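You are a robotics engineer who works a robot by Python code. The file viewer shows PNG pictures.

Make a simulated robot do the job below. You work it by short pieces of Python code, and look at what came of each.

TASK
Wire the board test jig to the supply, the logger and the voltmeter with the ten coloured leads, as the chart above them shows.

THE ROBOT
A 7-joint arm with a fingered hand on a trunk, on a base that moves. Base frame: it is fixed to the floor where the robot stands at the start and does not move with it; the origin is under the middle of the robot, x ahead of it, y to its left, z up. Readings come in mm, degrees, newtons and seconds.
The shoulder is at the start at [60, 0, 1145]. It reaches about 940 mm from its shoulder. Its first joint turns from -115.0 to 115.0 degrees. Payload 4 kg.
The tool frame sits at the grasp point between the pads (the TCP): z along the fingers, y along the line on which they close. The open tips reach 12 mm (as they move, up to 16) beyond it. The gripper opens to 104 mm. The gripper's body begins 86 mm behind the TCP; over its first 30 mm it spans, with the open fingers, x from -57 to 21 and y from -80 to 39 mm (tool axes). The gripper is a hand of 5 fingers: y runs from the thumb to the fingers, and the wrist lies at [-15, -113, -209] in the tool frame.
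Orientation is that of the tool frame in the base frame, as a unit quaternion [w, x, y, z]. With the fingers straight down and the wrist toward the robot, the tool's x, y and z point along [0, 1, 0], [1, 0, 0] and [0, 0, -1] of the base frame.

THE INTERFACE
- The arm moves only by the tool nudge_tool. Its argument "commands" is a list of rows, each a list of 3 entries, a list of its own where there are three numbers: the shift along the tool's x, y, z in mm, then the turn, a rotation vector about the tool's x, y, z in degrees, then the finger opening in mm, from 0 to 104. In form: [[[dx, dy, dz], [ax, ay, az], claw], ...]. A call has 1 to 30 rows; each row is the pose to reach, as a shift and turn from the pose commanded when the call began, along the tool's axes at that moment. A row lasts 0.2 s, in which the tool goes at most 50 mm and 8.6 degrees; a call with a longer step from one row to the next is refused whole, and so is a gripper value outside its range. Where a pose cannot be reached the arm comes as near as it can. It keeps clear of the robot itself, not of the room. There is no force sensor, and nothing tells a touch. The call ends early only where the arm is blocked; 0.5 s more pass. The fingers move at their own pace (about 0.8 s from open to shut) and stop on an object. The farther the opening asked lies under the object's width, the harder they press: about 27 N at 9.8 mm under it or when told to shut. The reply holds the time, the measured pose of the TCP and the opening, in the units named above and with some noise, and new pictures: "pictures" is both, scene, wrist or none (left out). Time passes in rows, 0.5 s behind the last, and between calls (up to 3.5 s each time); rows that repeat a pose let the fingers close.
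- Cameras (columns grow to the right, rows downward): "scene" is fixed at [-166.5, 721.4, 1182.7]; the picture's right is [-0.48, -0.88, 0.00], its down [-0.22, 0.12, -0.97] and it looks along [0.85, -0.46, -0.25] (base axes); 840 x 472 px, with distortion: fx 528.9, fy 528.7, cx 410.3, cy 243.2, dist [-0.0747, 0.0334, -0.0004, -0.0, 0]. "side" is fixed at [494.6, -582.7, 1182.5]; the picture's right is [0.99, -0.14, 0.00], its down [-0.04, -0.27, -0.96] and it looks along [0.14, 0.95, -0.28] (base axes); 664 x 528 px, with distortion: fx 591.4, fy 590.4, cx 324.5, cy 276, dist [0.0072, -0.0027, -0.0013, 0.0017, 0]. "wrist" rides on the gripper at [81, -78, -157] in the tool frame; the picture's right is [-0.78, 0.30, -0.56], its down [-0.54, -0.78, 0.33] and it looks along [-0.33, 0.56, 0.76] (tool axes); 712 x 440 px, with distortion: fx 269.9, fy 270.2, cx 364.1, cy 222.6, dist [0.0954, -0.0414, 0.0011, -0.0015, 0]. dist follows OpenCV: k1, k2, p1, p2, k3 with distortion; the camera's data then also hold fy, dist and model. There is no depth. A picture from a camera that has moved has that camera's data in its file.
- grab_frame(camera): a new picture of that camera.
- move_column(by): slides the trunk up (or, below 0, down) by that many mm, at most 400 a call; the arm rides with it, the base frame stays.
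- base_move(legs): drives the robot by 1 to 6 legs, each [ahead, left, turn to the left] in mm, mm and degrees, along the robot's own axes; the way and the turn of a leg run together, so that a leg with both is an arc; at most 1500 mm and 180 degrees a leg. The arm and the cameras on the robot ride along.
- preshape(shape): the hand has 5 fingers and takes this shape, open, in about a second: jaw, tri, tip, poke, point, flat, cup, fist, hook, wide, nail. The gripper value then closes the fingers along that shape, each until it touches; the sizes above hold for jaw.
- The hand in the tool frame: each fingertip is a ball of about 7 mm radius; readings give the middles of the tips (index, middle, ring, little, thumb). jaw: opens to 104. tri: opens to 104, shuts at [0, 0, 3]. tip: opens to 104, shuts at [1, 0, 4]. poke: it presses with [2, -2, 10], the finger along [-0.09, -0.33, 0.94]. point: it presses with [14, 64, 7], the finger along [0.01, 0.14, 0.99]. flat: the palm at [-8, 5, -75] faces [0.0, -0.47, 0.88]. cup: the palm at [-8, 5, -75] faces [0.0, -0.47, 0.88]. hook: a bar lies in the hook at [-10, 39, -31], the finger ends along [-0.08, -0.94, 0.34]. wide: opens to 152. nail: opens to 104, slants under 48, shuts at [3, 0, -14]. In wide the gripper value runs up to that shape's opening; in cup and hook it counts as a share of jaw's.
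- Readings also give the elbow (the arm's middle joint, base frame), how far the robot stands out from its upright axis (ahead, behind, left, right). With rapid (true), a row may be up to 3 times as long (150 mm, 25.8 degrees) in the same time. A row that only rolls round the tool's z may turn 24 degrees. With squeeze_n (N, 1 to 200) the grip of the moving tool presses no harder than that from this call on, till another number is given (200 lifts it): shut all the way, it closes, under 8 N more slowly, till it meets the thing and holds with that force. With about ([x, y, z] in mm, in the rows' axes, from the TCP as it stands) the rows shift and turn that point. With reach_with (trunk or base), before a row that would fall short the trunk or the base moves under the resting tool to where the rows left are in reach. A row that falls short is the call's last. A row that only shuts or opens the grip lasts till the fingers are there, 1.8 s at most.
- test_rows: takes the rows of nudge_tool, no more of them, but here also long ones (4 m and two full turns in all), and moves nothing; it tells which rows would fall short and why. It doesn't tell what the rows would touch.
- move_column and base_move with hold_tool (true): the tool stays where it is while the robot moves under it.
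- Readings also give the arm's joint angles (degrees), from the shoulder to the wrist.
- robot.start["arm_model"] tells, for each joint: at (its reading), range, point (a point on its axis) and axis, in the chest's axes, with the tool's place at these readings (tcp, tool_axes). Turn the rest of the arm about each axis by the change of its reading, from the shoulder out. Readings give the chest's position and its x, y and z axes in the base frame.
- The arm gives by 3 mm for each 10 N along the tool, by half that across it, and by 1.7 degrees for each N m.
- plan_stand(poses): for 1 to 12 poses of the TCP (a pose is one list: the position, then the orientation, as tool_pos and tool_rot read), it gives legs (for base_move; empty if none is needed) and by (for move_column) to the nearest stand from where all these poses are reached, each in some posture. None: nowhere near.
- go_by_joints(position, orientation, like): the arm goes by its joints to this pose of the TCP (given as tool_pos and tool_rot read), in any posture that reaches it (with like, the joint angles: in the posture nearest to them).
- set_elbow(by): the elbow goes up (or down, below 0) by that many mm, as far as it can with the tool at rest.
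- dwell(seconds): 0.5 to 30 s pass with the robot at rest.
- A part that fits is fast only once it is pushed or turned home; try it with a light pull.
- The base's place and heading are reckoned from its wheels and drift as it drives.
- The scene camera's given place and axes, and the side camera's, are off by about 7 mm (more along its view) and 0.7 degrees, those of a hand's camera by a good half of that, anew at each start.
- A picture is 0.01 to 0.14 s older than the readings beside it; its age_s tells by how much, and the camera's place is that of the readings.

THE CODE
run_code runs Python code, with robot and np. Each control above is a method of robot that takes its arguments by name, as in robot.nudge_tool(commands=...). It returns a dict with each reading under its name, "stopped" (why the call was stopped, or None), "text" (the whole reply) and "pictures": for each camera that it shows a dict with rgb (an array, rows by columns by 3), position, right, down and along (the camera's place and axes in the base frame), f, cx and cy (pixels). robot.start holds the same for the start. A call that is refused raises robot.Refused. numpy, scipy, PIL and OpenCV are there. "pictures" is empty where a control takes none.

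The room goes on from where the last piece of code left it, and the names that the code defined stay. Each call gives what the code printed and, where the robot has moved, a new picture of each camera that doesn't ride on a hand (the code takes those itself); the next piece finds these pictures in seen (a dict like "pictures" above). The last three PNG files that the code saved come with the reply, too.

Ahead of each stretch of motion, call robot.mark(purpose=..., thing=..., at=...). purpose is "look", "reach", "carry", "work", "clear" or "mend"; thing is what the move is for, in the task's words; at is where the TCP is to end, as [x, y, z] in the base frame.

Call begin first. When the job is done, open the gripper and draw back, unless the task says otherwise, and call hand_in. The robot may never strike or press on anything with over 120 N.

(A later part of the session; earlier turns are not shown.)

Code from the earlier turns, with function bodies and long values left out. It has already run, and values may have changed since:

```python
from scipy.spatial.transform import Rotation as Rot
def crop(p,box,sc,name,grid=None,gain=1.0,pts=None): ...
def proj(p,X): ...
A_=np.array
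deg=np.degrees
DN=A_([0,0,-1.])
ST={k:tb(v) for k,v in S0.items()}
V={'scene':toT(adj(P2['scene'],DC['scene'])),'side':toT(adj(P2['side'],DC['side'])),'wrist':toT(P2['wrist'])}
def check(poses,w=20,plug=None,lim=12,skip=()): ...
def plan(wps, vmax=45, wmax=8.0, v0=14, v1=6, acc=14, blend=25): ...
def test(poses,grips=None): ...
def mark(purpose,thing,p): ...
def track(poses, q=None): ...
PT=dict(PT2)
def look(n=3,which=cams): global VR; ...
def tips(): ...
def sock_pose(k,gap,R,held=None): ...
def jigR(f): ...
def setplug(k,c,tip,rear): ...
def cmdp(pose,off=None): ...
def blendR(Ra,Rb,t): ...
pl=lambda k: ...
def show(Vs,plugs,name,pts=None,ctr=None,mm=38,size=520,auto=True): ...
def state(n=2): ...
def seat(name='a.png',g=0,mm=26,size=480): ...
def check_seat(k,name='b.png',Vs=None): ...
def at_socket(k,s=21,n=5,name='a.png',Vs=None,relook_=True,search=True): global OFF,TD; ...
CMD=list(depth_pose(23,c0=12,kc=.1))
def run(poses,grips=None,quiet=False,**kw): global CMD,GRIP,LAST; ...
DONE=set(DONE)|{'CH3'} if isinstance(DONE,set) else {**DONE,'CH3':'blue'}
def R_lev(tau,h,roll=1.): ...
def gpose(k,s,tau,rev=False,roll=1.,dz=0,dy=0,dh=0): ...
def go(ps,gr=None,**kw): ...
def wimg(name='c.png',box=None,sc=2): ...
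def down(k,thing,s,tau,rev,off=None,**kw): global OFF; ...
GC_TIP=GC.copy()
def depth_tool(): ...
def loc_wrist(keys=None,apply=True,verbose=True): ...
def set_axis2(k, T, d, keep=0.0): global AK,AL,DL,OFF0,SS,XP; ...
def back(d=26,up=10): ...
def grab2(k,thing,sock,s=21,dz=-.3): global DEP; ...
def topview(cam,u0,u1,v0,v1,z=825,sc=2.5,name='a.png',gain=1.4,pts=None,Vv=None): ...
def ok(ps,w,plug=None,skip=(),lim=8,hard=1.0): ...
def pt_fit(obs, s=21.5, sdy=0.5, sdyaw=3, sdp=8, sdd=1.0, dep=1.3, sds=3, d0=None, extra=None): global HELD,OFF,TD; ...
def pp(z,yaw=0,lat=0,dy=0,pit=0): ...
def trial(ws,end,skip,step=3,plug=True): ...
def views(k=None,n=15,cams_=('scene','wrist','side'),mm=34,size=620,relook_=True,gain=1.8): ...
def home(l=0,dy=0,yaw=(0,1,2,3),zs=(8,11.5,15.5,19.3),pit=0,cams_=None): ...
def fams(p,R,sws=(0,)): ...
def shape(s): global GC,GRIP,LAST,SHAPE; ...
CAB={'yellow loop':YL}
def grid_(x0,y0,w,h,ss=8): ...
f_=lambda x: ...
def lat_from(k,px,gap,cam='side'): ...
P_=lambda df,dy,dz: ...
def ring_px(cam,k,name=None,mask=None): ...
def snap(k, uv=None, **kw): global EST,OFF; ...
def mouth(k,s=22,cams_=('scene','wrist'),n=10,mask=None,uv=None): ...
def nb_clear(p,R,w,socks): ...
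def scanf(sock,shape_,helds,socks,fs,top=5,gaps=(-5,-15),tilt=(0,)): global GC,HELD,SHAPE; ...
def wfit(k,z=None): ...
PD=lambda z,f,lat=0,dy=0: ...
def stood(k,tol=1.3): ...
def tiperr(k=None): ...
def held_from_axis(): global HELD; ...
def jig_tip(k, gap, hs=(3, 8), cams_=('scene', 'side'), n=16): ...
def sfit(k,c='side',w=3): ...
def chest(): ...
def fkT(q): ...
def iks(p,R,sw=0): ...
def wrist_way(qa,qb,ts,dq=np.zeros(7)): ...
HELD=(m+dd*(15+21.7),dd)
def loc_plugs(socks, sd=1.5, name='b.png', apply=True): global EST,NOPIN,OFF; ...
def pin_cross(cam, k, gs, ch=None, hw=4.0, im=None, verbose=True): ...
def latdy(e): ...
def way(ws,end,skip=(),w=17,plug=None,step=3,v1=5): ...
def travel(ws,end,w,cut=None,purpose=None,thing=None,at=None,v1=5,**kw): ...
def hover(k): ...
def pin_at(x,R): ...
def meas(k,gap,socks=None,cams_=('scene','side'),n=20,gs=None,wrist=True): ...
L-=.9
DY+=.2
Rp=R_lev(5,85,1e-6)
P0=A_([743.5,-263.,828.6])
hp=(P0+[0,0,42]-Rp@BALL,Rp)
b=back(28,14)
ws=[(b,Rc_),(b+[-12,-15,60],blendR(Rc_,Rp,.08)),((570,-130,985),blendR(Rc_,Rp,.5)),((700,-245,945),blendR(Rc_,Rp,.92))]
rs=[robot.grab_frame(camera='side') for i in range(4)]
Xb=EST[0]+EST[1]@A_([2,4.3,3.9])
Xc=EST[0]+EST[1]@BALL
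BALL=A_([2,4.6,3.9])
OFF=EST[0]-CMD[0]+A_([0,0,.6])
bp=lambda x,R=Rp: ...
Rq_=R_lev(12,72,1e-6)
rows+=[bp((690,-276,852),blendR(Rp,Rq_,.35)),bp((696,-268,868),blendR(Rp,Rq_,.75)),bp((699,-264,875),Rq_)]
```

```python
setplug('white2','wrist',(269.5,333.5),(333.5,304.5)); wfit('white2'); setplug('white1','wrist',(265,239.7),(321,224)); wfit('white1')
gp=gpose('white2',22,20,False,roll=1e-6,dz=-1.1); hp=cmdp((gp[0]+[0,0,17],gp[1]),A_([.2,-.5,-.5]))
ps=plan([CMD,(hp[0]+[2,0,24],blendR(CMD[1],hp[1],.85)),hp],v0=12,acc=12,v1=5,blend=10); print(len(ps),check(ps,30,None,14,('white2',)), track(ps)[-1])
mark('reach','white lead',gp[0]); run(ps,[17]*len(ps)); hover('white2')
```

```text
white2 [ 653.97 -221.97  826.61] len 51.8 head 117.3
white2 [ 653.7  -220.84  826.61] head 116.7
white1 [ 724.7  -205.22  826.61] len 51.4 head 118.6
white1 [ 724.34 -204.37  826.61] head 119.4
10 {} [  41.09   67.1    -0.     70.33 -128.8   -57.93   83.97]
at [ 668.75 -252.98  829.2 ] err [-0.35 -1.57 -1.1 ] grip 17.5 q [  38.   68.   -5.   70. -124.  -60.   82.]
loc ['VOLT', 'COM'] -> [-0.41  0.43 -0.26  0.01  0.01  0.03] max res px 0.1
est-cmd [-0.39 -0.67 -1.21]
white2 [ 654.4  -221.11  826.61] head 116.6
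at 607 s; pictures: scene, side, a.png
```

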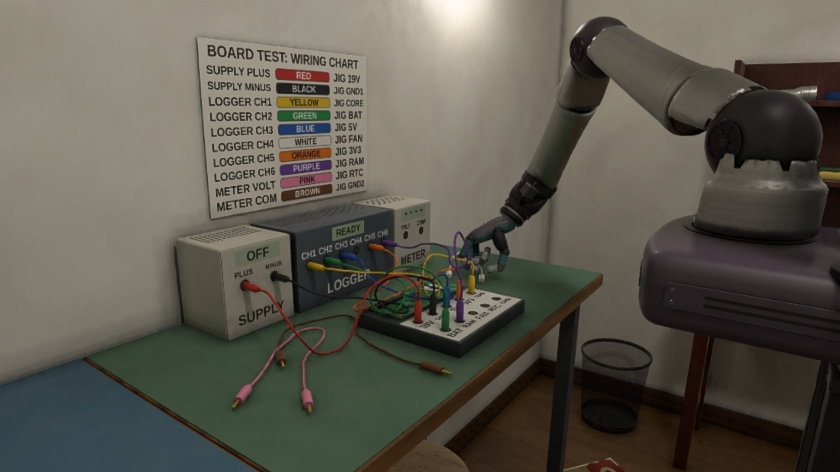

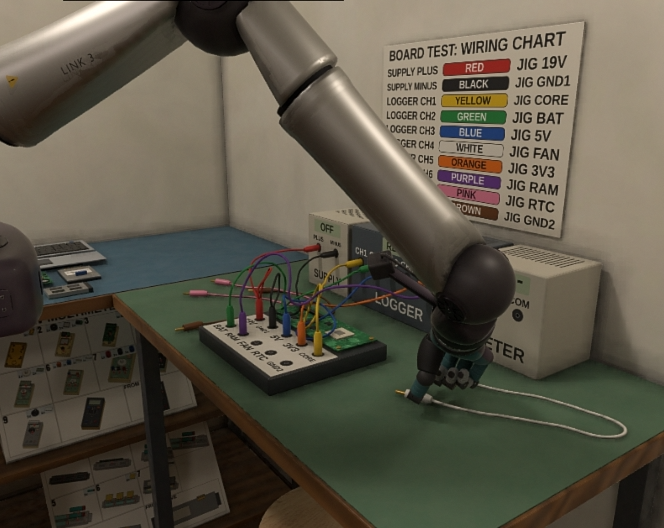

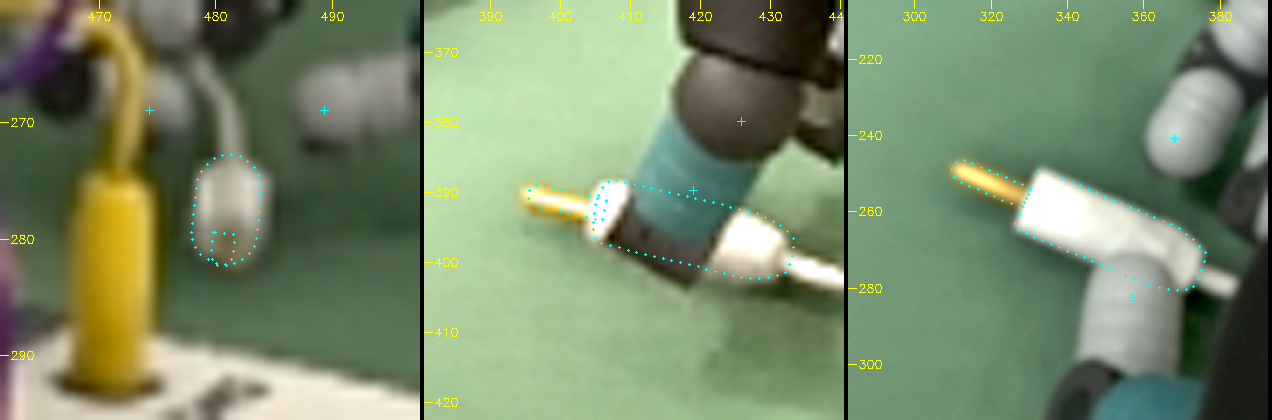

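```python
down('white2','white lead',22,20,False,roll=1e-6,dz=-1.1)
if stood('white2'): print(grab2('white2','white lead','FAN',s=22))
else: show(V,[pl('white2')],'a.png',tips(),mm=40,size=420)
```

```text
give [0.1  1.15 0.52] tips z [827.2  827.96] lateral [ 16.58 -15.72] s [20.16 21.48] span 32.3 [  3.4  16.  -13.5   2.5 -16.3 -14.7]
white2 [ 654.59 -221.07  826.61] head 116.5
s [20.1  21.45] lateral [ 16.42 -15.87] z [827.2  827.96]
lifted: span 24.2 grip 8.0
dir [-0.49  0.87  0.  ] pitch 19.7 yaw -2.6 step 0.00 [0.1  0.05 0.18 0.18 0.16] s [21.19 20.49] past axis [-1.08 -2.92] y [ 13.36 -10.84]
depth 2.6
True
at 611 s; pictures: scene, side, a.png
```

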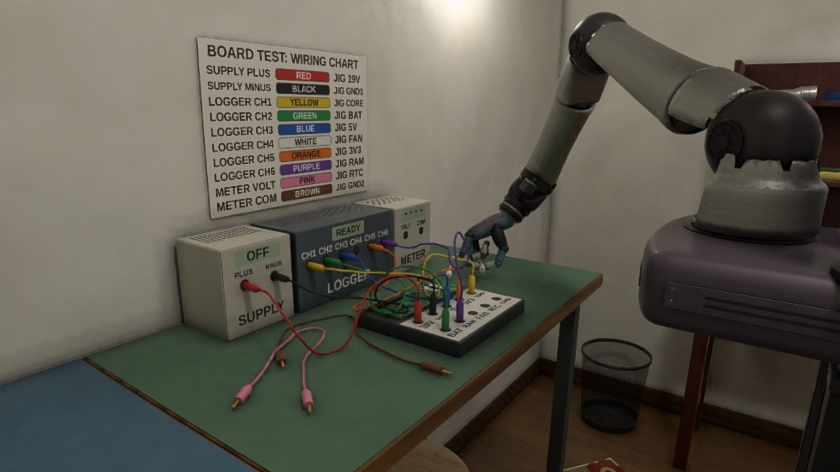

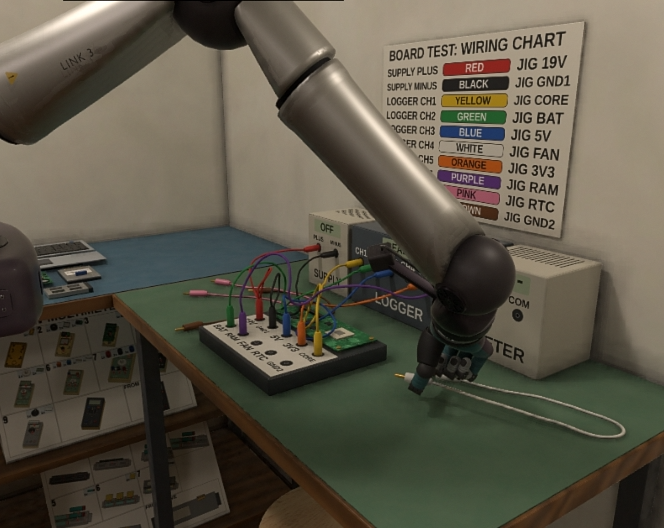

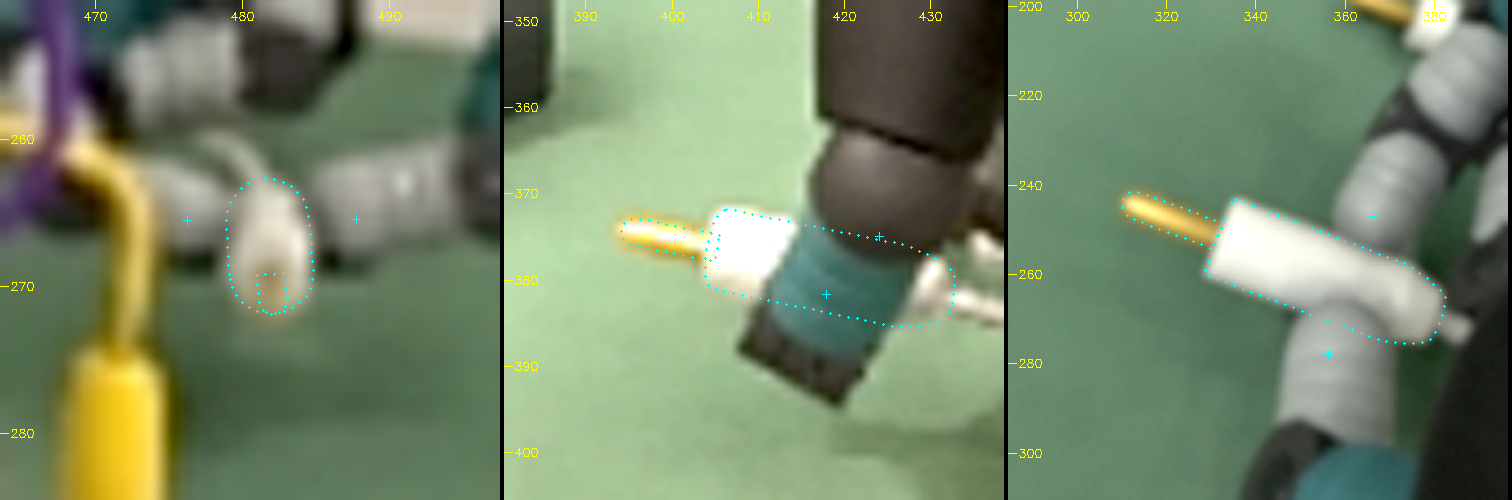

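```python
PT.pop('white2',None)
Rs=jigR(25); end=cmdp(sock_pose('FAN',13,Rs),A_([-1.2,-.5,-.5])); R0_=CMD[1]
ws=[pin_at((664,-248,900),R0_),pin_at((615,-190,985),blendR(R0_,Rs,.3)),pin_at((565,-90,1000),blendR(R0_,Rs,.72)),pin_at((556,-24,965),blendR(R0_,Rs,.97)),(end[0]+[0,0,26],Rs)]
ps=trial(ws,end,())
Q=track(ps)
if ok(ps,10,HELD,(),lim=5) and np.abs(np.diff(Q,axis=0)).max()<25:
    mark('carry','white lead to FAN',sock_pose('FAN',-15,Rs)[0]); go(ps,0,squeeze_n=10)
    look(10); loc_wrist(); loc_plugs(['RAM','GND1','5V']); T,d=at_socket('FAN',s=21,search=False,relook_=False); print('depth %.1f'%depth_tool())
```

```text
21 {('jig', 'pin'): (13.5, 20)} reach ok
[[  37.   65.   -7.   72. -123.  -61.   83.]
 [  39.   53.   -4.   85. -121.  -61.   69.]
 [  47.   41.    5.  100. -117.  -60.   42.]
 [  47.   37.    5.  111. -109.  -65.   10.]
 [  47.   36.    5.  119. -106.  -71.  -19.]
 [  43.   43.    4.  122. -105.  -74.  -49.]
 [  39.   56.    3.  118. -103.  -74.  -70.]
 [  39.   60.    3.  117. -103.  -74.  -72.]]
max step [ 4.  6.  4.  6.  3.  2. 11.]
21 {} reach ok
at [571.94  -9.92 893.7 ] err [-0.25  0.78  0.23] grip 7.5 q [  56.   63.   20.  117. -114.  -60.  -67.]
loc: none
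RAM seen off by [ 1.12  0.64 -0.31]
GND1 seen off by [-0.2   0.41 -0.19]
5V seen off by [1.18 0.84 1.78]
hand shift [-0.77 -0.72 -0.42] res [array([ 0.27, -0.2 , -0.73]), array([-0.38,  0.33, -0.63]), array([ 0.14, -0.09,  1.37])]
dir [-0.12 -0.1  -0.99] pitch 11.2 yaw -4.7 step 0.00 [0.16 0.21 0.12 0.25 0.18] s [21.41 19.85] past axis [-5.6  -6.22] y [ 12.08 -11.12]
tip-socket [-1.84 -0.19 11.93] angle 8.6
depth 5.9
at 616 s; pictures: scene, side, b.png, a.png
```

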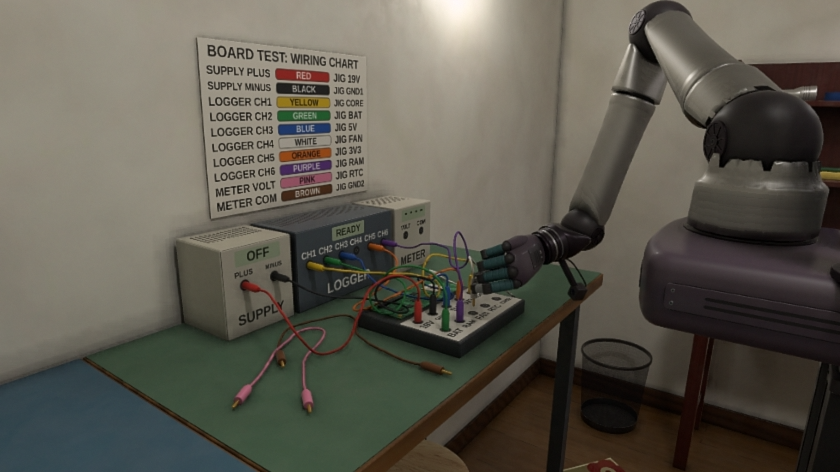

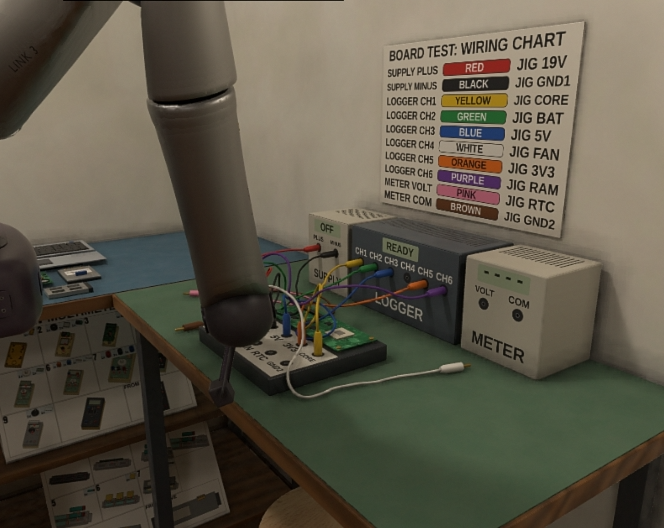

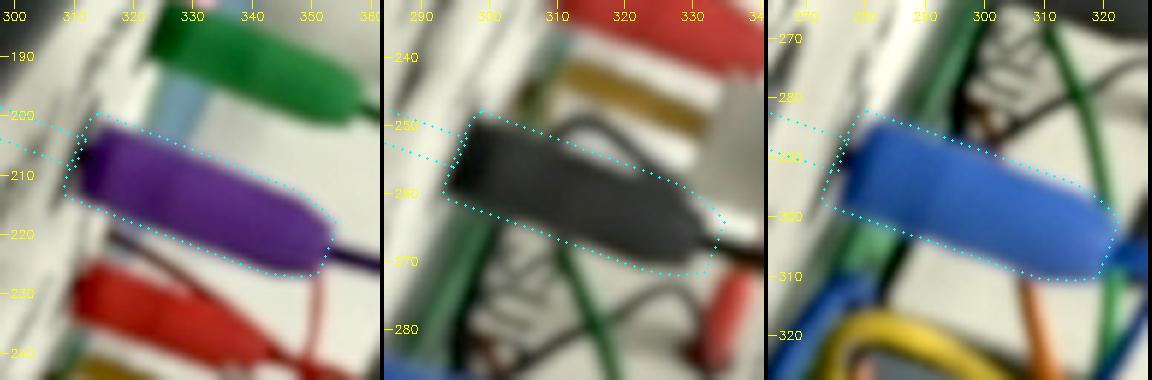

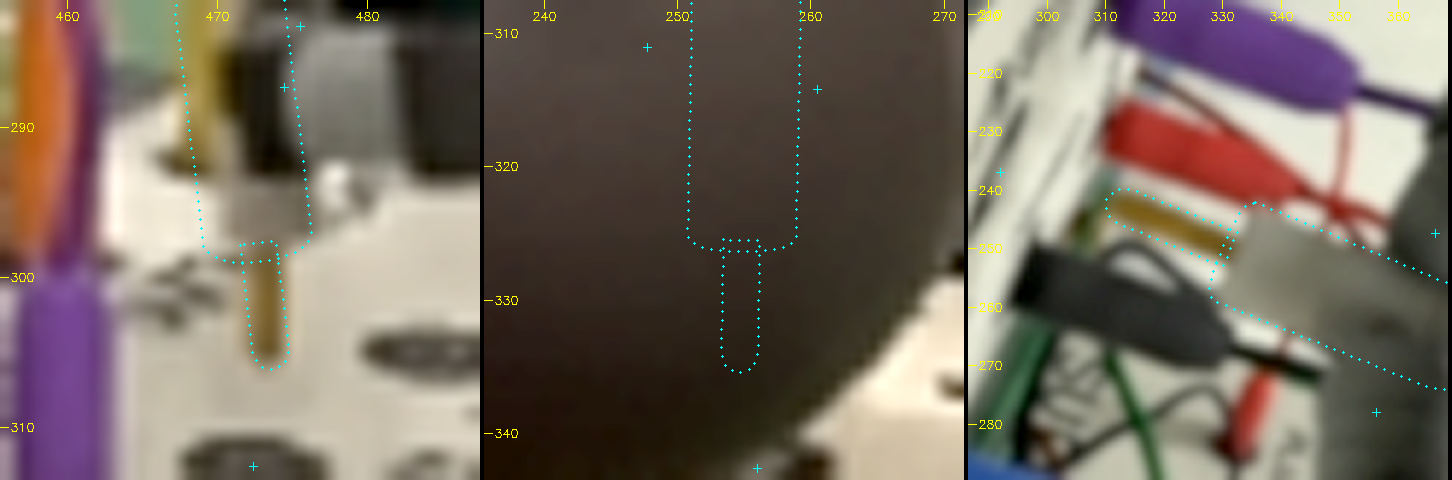

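```python
look(16); loc_wrist(verbose=False); loc_plugs(['RAM','BAT','GND1']); views('FAN',relook_=False,mm=30,cams_=('scene','wrist'))
```

```text
loc: none
RAM seen off by [ 1.13  0.64 -0.31]
BAT seen off by [ 0.72  0.5  -0.05]
GND1 seen off by [-0.2   0.41 -0.19]
hand shift [-1.1  -1.28  0.21] res [array([ 0.31, -0.2 , -0.11]), array([ 0.01, -0.  ,  0.14]), array([-0.27,  0.25, -0.03])]
scene [[474.1, 305.7], [473.1, 297.3], [470.7, 277.5], [472.4, 312.6]]
wrist [[310.1, 241.5], [331.3, 250.1], [377.4, 269.1], [291.2, 236.5]]
at 616 s; pictures: a.png, b.png
```

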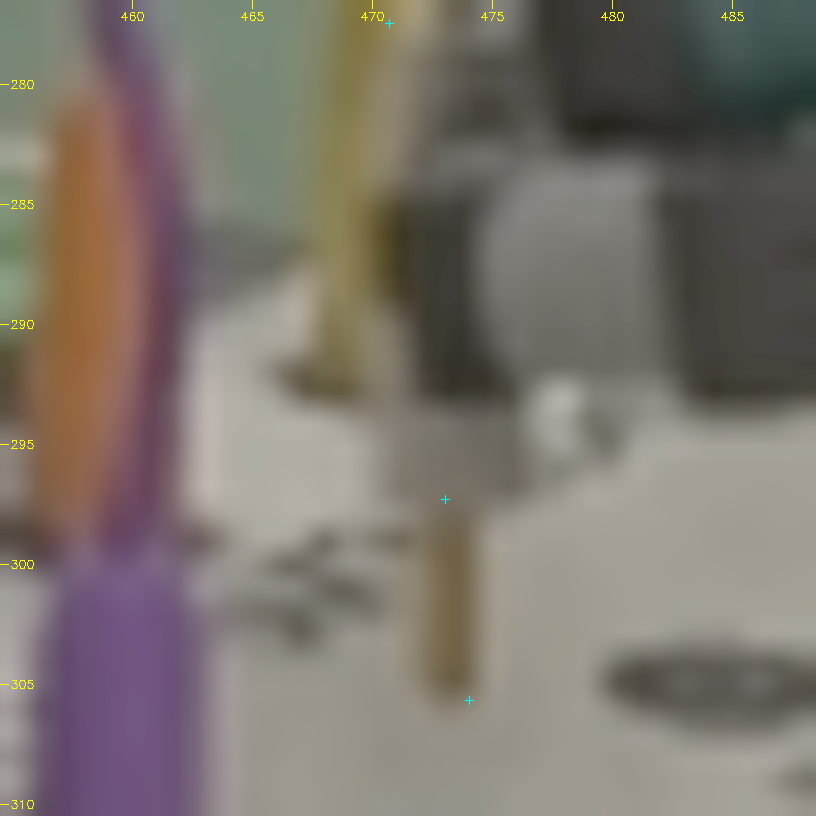

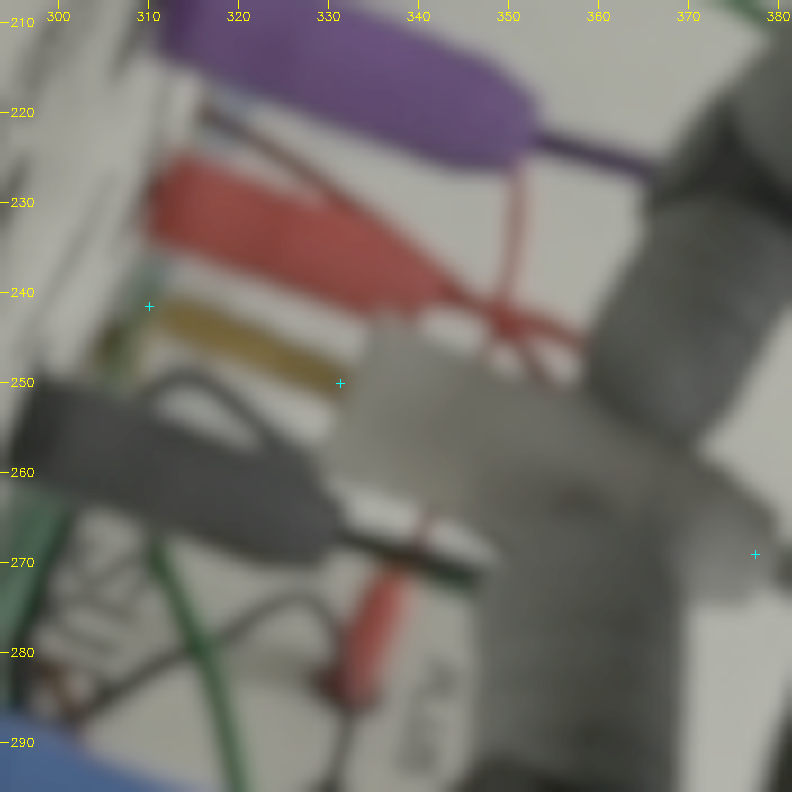

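```python
T,d=pt_fit([('scene',0,(473.1,306.0),.2),('scene',15,(473.3,297.5),.2),('scene',47,(473.8,279),.8),('wrist',0,(310.6,241.7),.5),('wrist',15,(332,250.8),.4),('wrist',50,(379.5,271),.6)],s=21,dep=2,d0=DN,sdp=4)
print(T-ST['FAN'],d,HELD)
if deg(np.arccos(-d[2]))<4 and np.linalg.norm((T-ST['FAN'])[:2])<3:
    set_axis2('FAN',T,d); held_from_axis(); print(check([pp(20,2)],10,lim=14)); mark('work','white lead into FAN',pp(15)[0])
    run([pp(-8),pp(-3.0)],0,squeeze_n=14)
    x=meas('FAN',3.0,['RAM','BAT','GND1'],cams_=('scene',),gs={'wrist':[5,7,9,11,12],'scene':[3.5,5,7,9]})
```

```text
x [ 2.3   0.53 21.48 -0.11  0.34] sd [0.47 0.29 0.15 0.93 0.65] res [-0.41 -0.96  0.43 -1.69  0.47 -0.63 -0.45 -0.55 -1.45 -0.87 -0.11  0.47] tip sd [0.24 0.32 0.15]
[-1.06  0.79 12.56] [-0.02  0.05 -1.  ] (array([36.51, -1.05, -0.13]), array([0.94, 0.01, 0.33]))
s 21.5 turn [-2.65 -1.35  0.  ] DL [ 0. -0. -0.] {('RAM', 'index'): (10.8, 0)}
{('jig', 'thumb'): (9.2, 0), ('jig', 'index'): (10.3, 0), ('RAM', 'index'): (10.9, 0), ('RAM', 'mid'): (13.6, 0)}
at [571.67  -9.57 883.  ] err [-0.76  0.31 -0.92] grip 7.3 q [  55.   63.   20.  118. -113.  -58.  -70.]
loc: none
RAM seen off by [ 1.44  0.6  -0.39]
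BAT seen off by [ 0.91  0.43 -0.5 ]
GND1 seen off by [ 0.37 -0.04 -0.48]
hand shift [-0.91 -0.27  0.45] res [array([ 0.24, -0.15,  0.06]), array([-0.06,  0.03, -0.05]), array([-0.14,  0.13, -0.03])]
scene across [ 0.88  0.47 -0.  ] at [np.float64(6.5), np.float64(8.0), np.float64(10.0), np.float64(12.0)] [-0.21 -0.2  -0.46 -0.48]
wrist across [-0.77  0.64  0.  ] at [np.float64(8.0), np.float64(10.0), np.float64(12.0), np.float64(14.0), np.float64(15.0)] [0.29 0.09 0.41 0.5  0.54]
offset [-0.33  0.01  0.  ] res [ 0. -0.] lat,dy [-0.3   0.15]
at 617 s; pictures: scene, side, b.png, a.png
```

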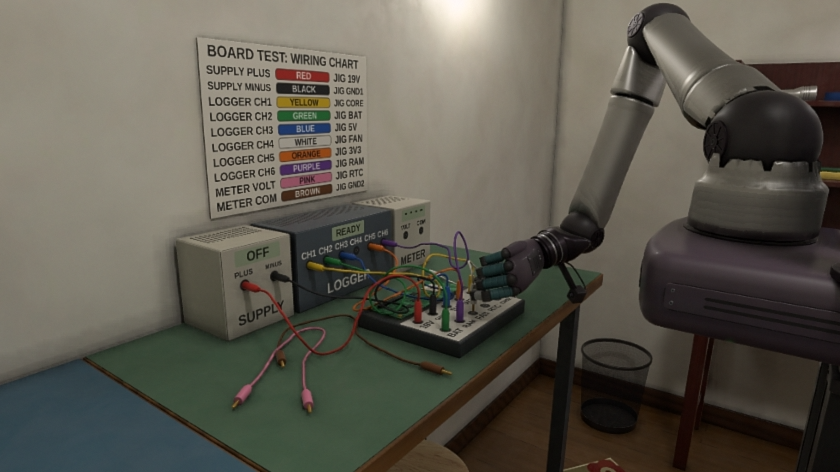

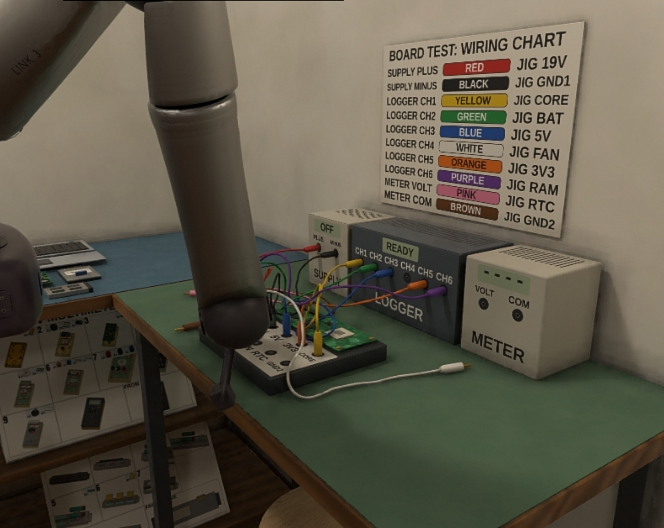

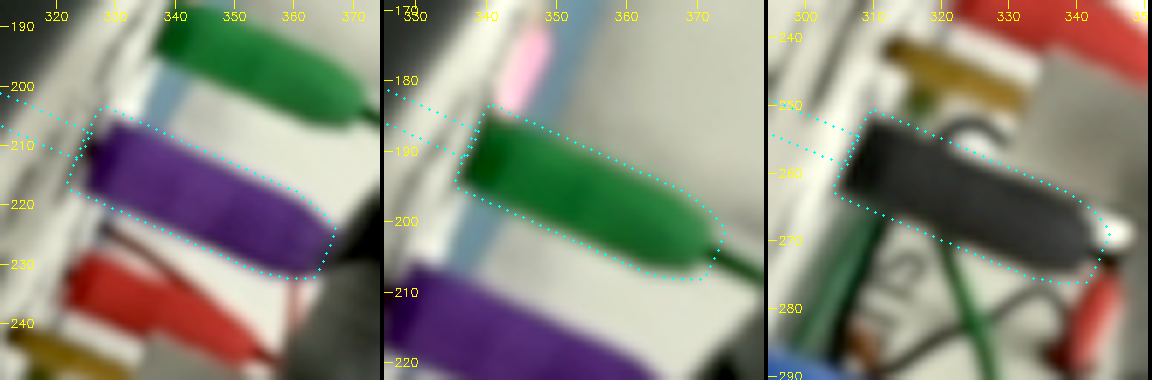

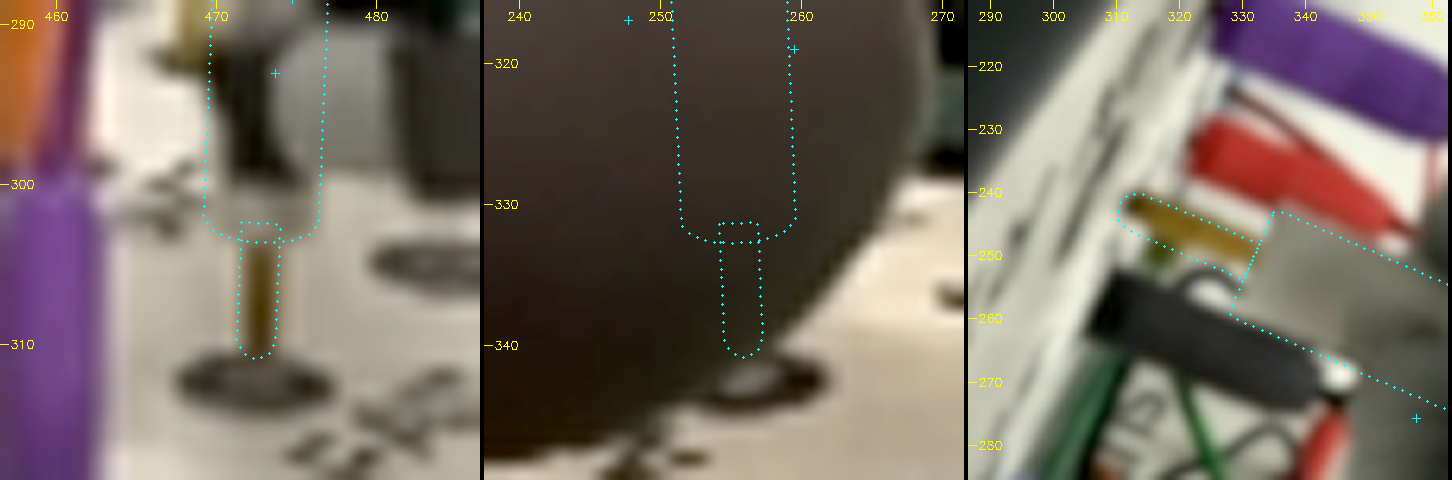

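```python
L,DY=-latdy(A_([-.3,.4,0])); print(L,DY)
run([pp(-1.2,0,L,DY),pp(1.2,0,L,DY),pp(4,0,L,DY),pp(6.5,0,L,DY)],0); state(10); seat(g=15-6)
```

```text
0.10384794268435421 -0.4893124922840889
at [571.67 -10.24 876.2 ] err [-1.05  0.04  1.78] grip 7.2 q [  55.   65.   20.  117. -114.  -58.  -71.]
loc: none
  give 1.4 (lat 0.7, y 0.6) tips over panel [30.49 32.34] past axis [-0.79 -2.55] y [ 11.18 -10.62]
at 618 s; pictures: scene, side, a.png
```

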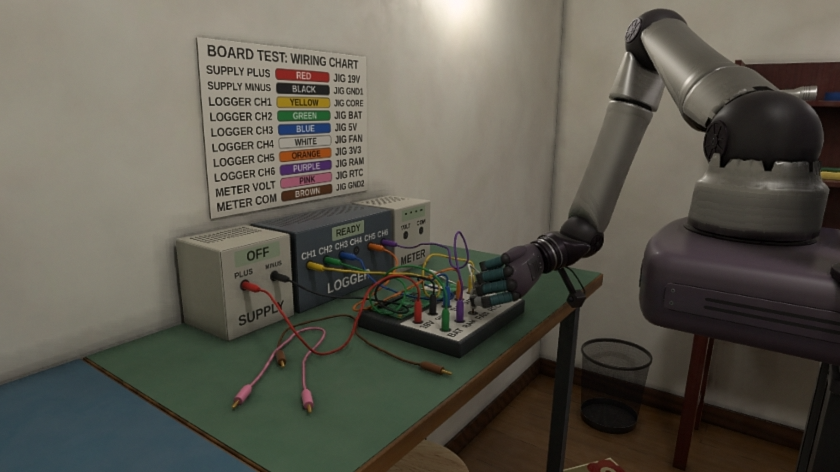

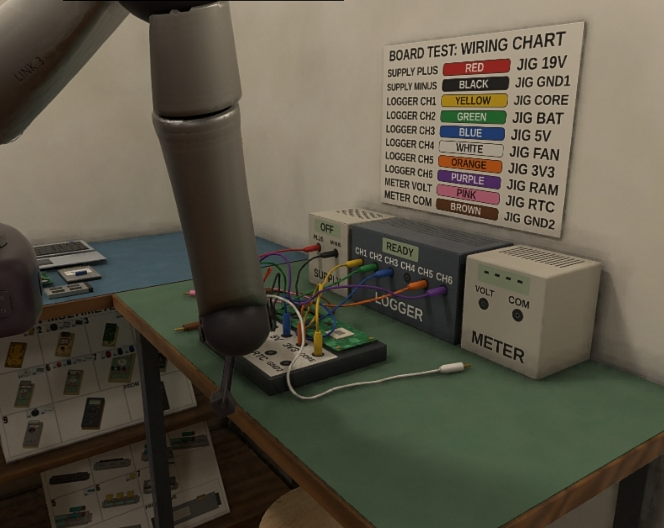

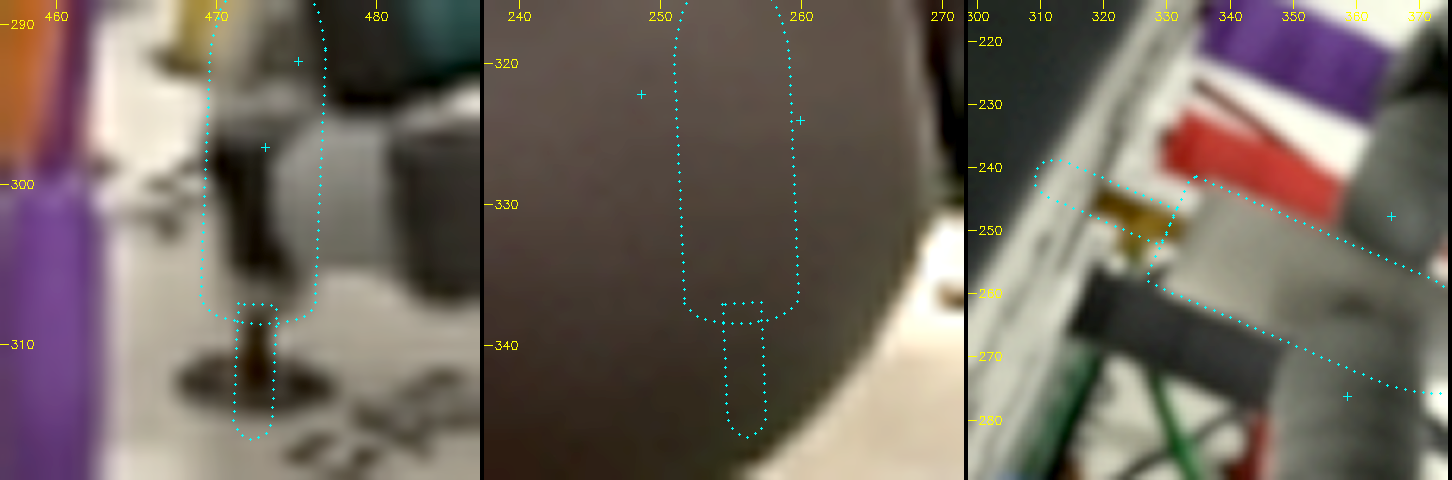

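```python
home(L,DY,yaw=(.3,1,1.7,2.3),zs=(9.5,13,17,20.8))
```

```text
at [571.86 -10.55 864.2 ] err [-0.83 -0.35  4.08] grip 6.8 q [  55.   68.   19.  114. -114.  -59.  -70.]
loc: none
  give 3.7 (lat 0.7, y -0.2) tips over panel [18.95 21.68] past axis [-0.74 -2.33] y [ 10.57 -10.55]
at 619 s; pictures: scene, side, a.png
```

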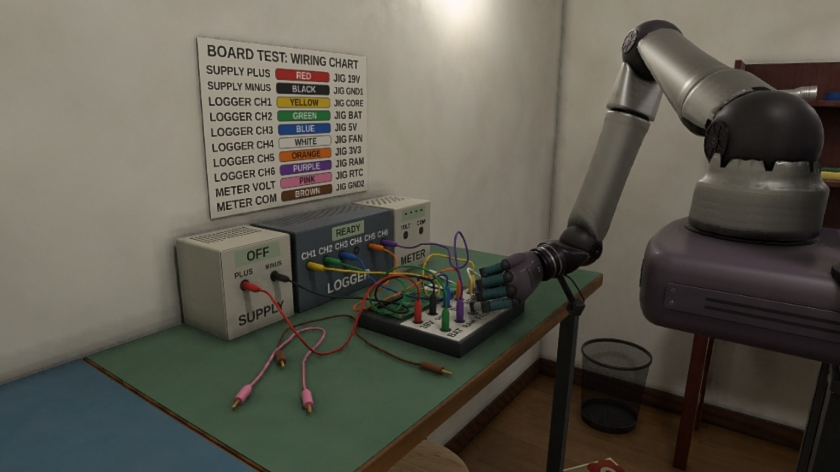

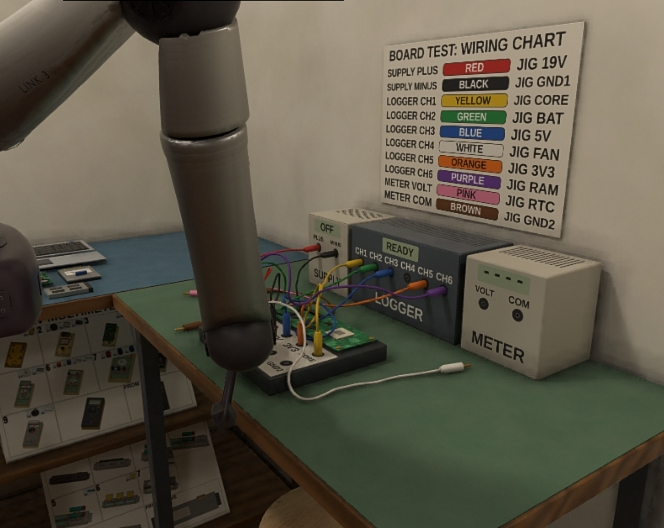

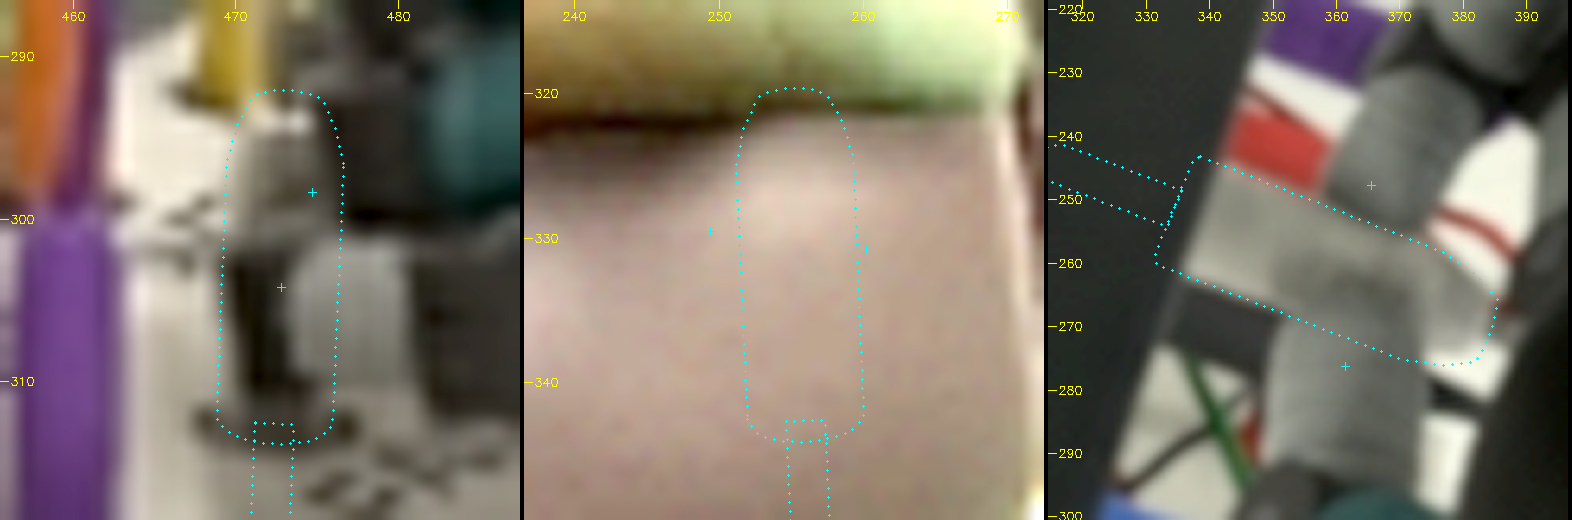

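```python
run([pp(16.5,1.2,L,DY),pp(13.5,.6,L,DY),pp(11.8,.3,L,DY)],0); state(12); seat()
crop(np.clip(V['side']['rgb'],0,255).astype('uint8'),(420,350,490,390),16,'b.png',grid=5,gain=1.1)
```

```text
at [573.57 -11.6  868.  ] err [ 0.85 -1.34 -1.12] grip 6.0 q [  55.   66.   19.  116. -113.  -58.  -72.]
loc: none
  give -0.7 (lat 2.5, y -1.2) tips over panel [22.3  23.39] past axis [ 0.82 -0.47] y [  8.51 -11.6 ]
at 621 s; pictures: scene, side, a.png, b.png
```

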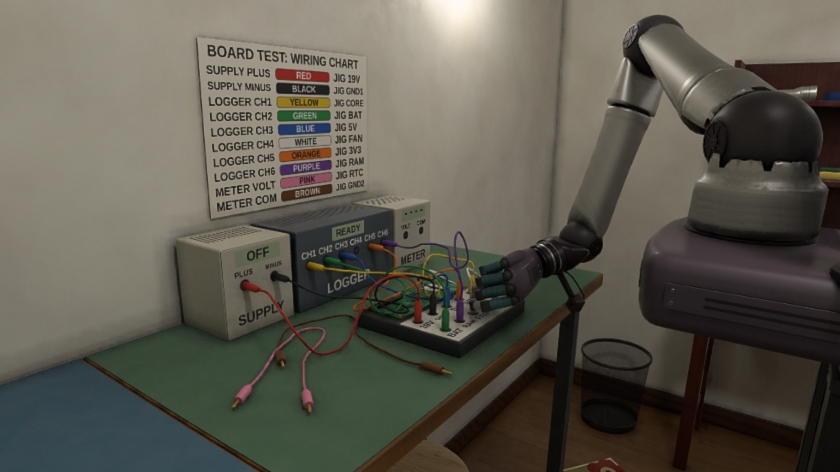

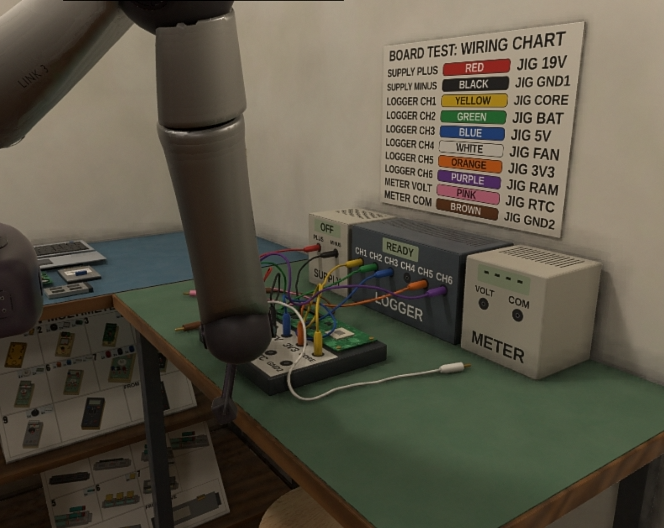

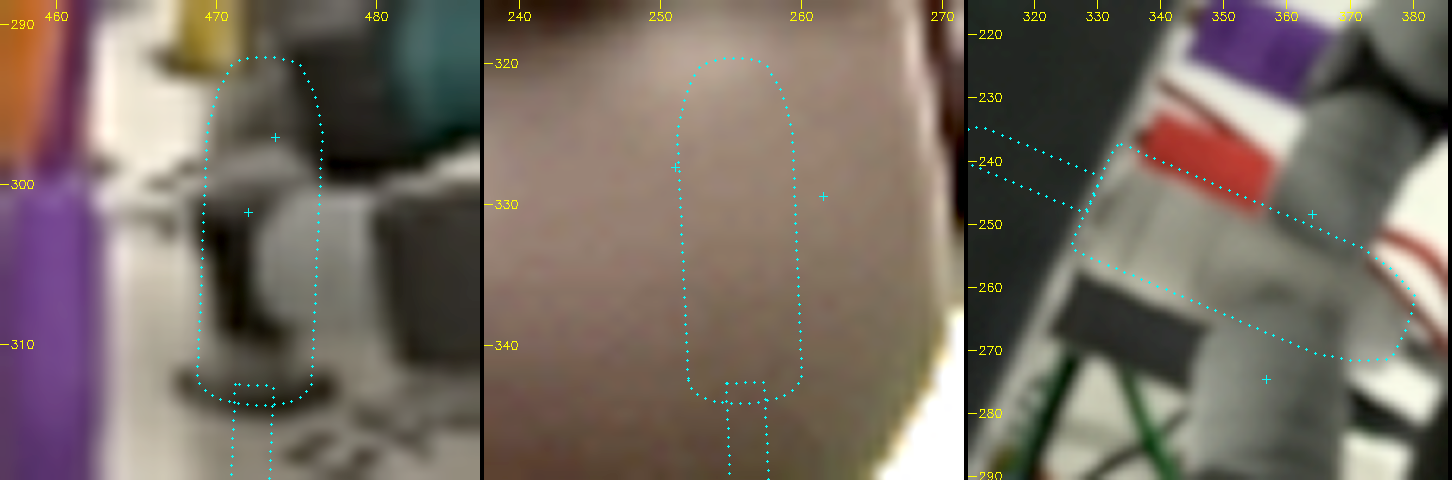

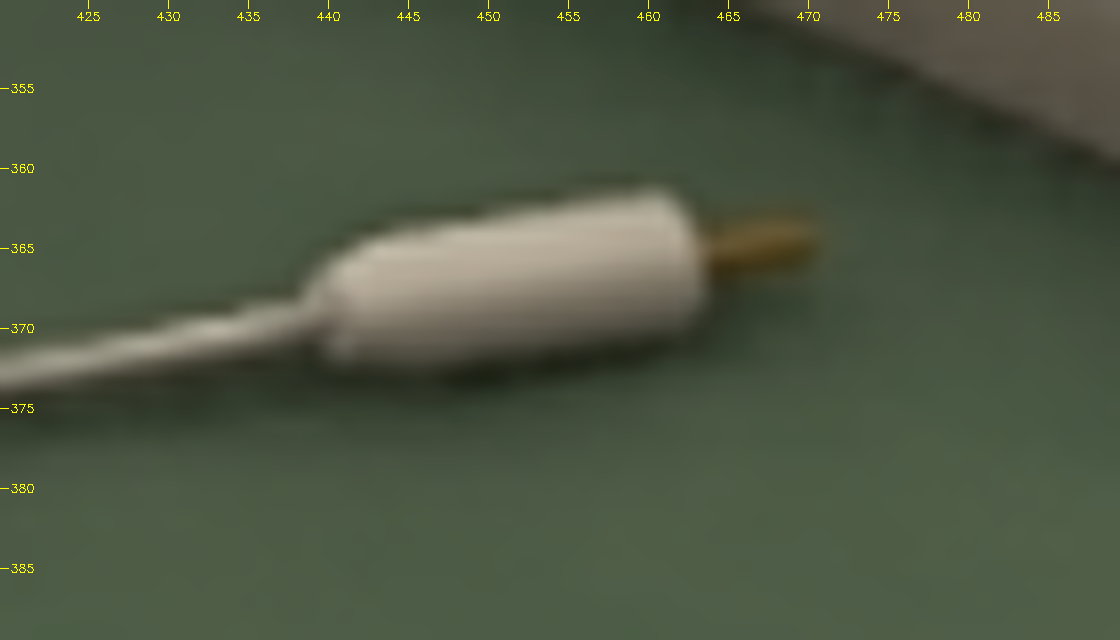

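```python
DONE['FAN']='white'
setplug('white1','side',(471,364.5),(439.5,369)); sfit('white1')
for tau in (20,14):
    gp=gpose('white1',23,tau,False,roll=1e-6,dz=-1.1); print(tau,check([gp],18,None,25,skip=('white1',)))
gp=gpose('white1',23,18,False,roll=1e-6,dz=-1.1); fams(*gp,sws=(-20,0,20))
hp=cmdp((gp[0]+[0,0,17],gp[1]),A_([.2,-.5,-.5]))
CAB['white']=A_([(560,-17,885),(562,-25,912),(570,-60,925),(575,-110,900),(565,-150,850)],float)
b=back(28,14); A0=b+[-10,-5,75]; qa=iks(A0,CMD[1],20)[1]; qb=iks(hp[0]+[0,0,70],hp[1],15)[1]; print(qa,qb)
for dq in ([0,0,0,0,0,0,0],[0,0,0,0,0,20,0]):
    w=wrist_way(qa,qb,np.linspace(0,1,9),dq); print(dq,'turn',sum(deg(Rot.from_matrix(a[1]@b_[1].T).magnitude()) for a,b_ in zip(w[:-1],w[1:])))
    for p,R,W in w: print('  ',p.round(),W.round(),R[:,2].round(2),R[:,0].round(2))
```

```text
white1 [ 794.07 -224.34  826.61] len 49.6 head -17.9
white1 -> [ 794.26 -223.04  826.61] -15.506886591852222
20 {('table', 'index'): (-0.1, 0), ('table', 'thumb'): (0.7, 0), ('table', 'ring'): (6.2, 0), ('table', 'mid'): (7.6, 0), ('table', 'lit'): (10.1, 0)}
14 {('table', 'index'): (-0.2, 0), ('table', 'thumb'): (0.7, 0), ('table', 'mid'): (9.2, 0), ('table', 'ring'): (9.7, 0), ('instr', 'cam'): (12.2, 0), ('table', 'lit'): (15.6, 0)}
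  sw -20 [ -5.  69. -21.  77. -38.  35. 141.]
  sw -20 [ -5.  69. -21.  77. 142. -35. -39.]
  sw 0 [  8.  66.  -0.  77. -63.  45. 153.]
  sw 0 [  8.  66.  -0.  77. 117. -45. -27.]
  sw 20 [ 21.  69.  21.  77. -82.  57. 158.]
  sw 20 [ 21.  69.  21.  77.  98. -57. -22.]
[  65.86   48.24   25.99  125.87 -120.35  -61.1   -60.38] [ 19.34  56.64  17.97  80.67 108.26 -57.12 -30.32]
[0, 0, 0, 0, 0, 0, 0] turn 213.46611366218673
   [539. -26. 968.] [ 413. -210. 1052.] [ 0.85  0.4  -0.34] [-0.3  -0.14 -0.94]
   [640. -85. 983.] [ 451. -213. 1051.] [ 0.94  0.07 -0.35] [-0.35  0.15 -0.92]
   [ 717. -156.  999.] [ 491. -211. 1052.] [ 0.89 -0.24 -0.38] [-0.25  0.45 -0.86]
   [ 764. -228. 1009.] [ 531. -203. 1055.] [ 0.76 -0.47 -0.45] [-0.    0.69 -0.72]
   [ 784. -286. 1010.] [ 571. -190. 1059.] [ 0.59 -0.59 -0.56] [ 0.31  0.8  -0.51]
   [ 783. -321.  996.] [ 610. -172. 1066.] [ 0.43 -0.59 -0.69] [ 0.63  0.74 -0.25]
   [ 772. -322.  969.] [ 647. -147. 1074.] [ 0.31 -0.49 -0.82] [0.86 0.51 0.03]
   [ 761. -286.  934.] [ 682. -118. 1083.] [ 0.27 -0.3  -0.91] [0.96 0.15 0.23]
   [ 759. -213.  900.] [ 713.  -82. 1095.] [ 0.3  -0.08 -0.95] [ 0.92 -0.25  0.31]
[0, 0, 0, 0, 0, 20, 0] turn 220.7888696897381
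   [539. -26. 968.] [ 413. -210. 1052.] [ 0.85  0.4  -0.34] [-0.3  -0.14 -0.94]
   [636. -98. 955.] [ 451. -213. 1051.] [ 0.9   0.01 -0.44] [-0.44  0.08 -0.9 ]
   [ 700. -169.  944.] [ 491. -211. 1052.] [ 0.78 -0.3  -0.55] [-0.43  0.39 -0.81]
   [ 738. -223.  938.] [ 531. -203. 1055.] [ 0.59 -0.45 -0.68] [-0.24  0.7  -0.67]
   [ 764. -257.  935.] [ 571. -190. 1059.] [ 0.42 -0.45 -0.79] [ 0.09  0.88 -0.46]
   [ 781. -274.  935.] [ 610. -172. 1066.] [ 0.34 -0.37 -0.86] [ 0.46  0.87 -0.19]
   [ 788. -279.  932.] [ 647. -147. 1074.] [ 0.32 -0.28 -0.91] [0.78 0.62 0.09]
   [ 779. -263.  921.] [ 682. -118. 1083.] [ 0.32 -0.19 -0.93] [0.94 0.21 0.28]
   [ 759. -213.  900.] [ 713.  -82. 1095.] [ 0.3  -0.08 -0.95] [ 0.92 -0.25  0.31]
at 621 s; pictures: none, as the robot has not moved
```

```python
Ps=[A0,(595,-70,1005),(645,-125,1020),(685,-175,1015),(715,-210,998),(737,-228,975),(750,-230,948),(756,-222,920),hp[0]+[0,0,45]]
ws=[(b,CMD[1])]+[(p,x[1]) for p,x in zip(Ps,w)]
ps=way(ws,hp,('white1',),step=2)
look(12); crop(np.clip(V['side']['rgb'],0,255).astype('uint8'),(270,250,470,380),7,'a.png',grid=10,gain=1.4); crop(np.clip(V['scene']['rgb'],0,255).astype('uint8'),(300,222,500,335),7,'b.png',grid=10,gain=1.4)
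```

```text
35 {('FAN', 'index'): (13.1, 0), ('FAN', 'thumb'): (13.6, 0), ('white', 'thumb'): (15.4, 0)}
[[  56.   65.   20.  116. -115.  -58.  -71.]
 [  56.   57.   16.  122. -114.  -63.  -70.]
 [  57.   43.   17.  127. -109.  -66.  -62.]
 [  58.   37.   20.  130.  -94.  -61.  -57.]
 [  57.   34.   22.  131.  -78.  -56.  -52.]
 [  54.   31.   24.  130.  -61.  -49.  -47.]
 [  50.   32.   23.  127.  -43.  -45.  -45.]
 [  45.   33.   22.  123.  -26.  -41.  -44.]
 [  41.   36.   21.  120.   -8.  -40.  -43.]
 [  37.   39.   19.  116.    8.  -41.  -41.]
 [  32.   41.   18.  111.   24.  -43.  -38.]
 [  28.   44.   17.  108.   39.  -45.  -35.]
 [  24.   47.   16.  103.   54.  -47.  -31.]
 [  21.   50.   16.   98.   70.  -49.  -29.]
 [  21.   54.   19.   91.   84.  -53.  -28.]
 [  24.   59.   24.   84.   95.  -59.  -28.]
 [  22.   64.   23.   79.  100.  -59.  -25.]
 [  22.   66.   22.   78.   98.  -58.  -23.]]
max step [2. 8. 3. 4. 9. 4. 5.] turn 179
at 621 s; pictures: a.png, b.png
```

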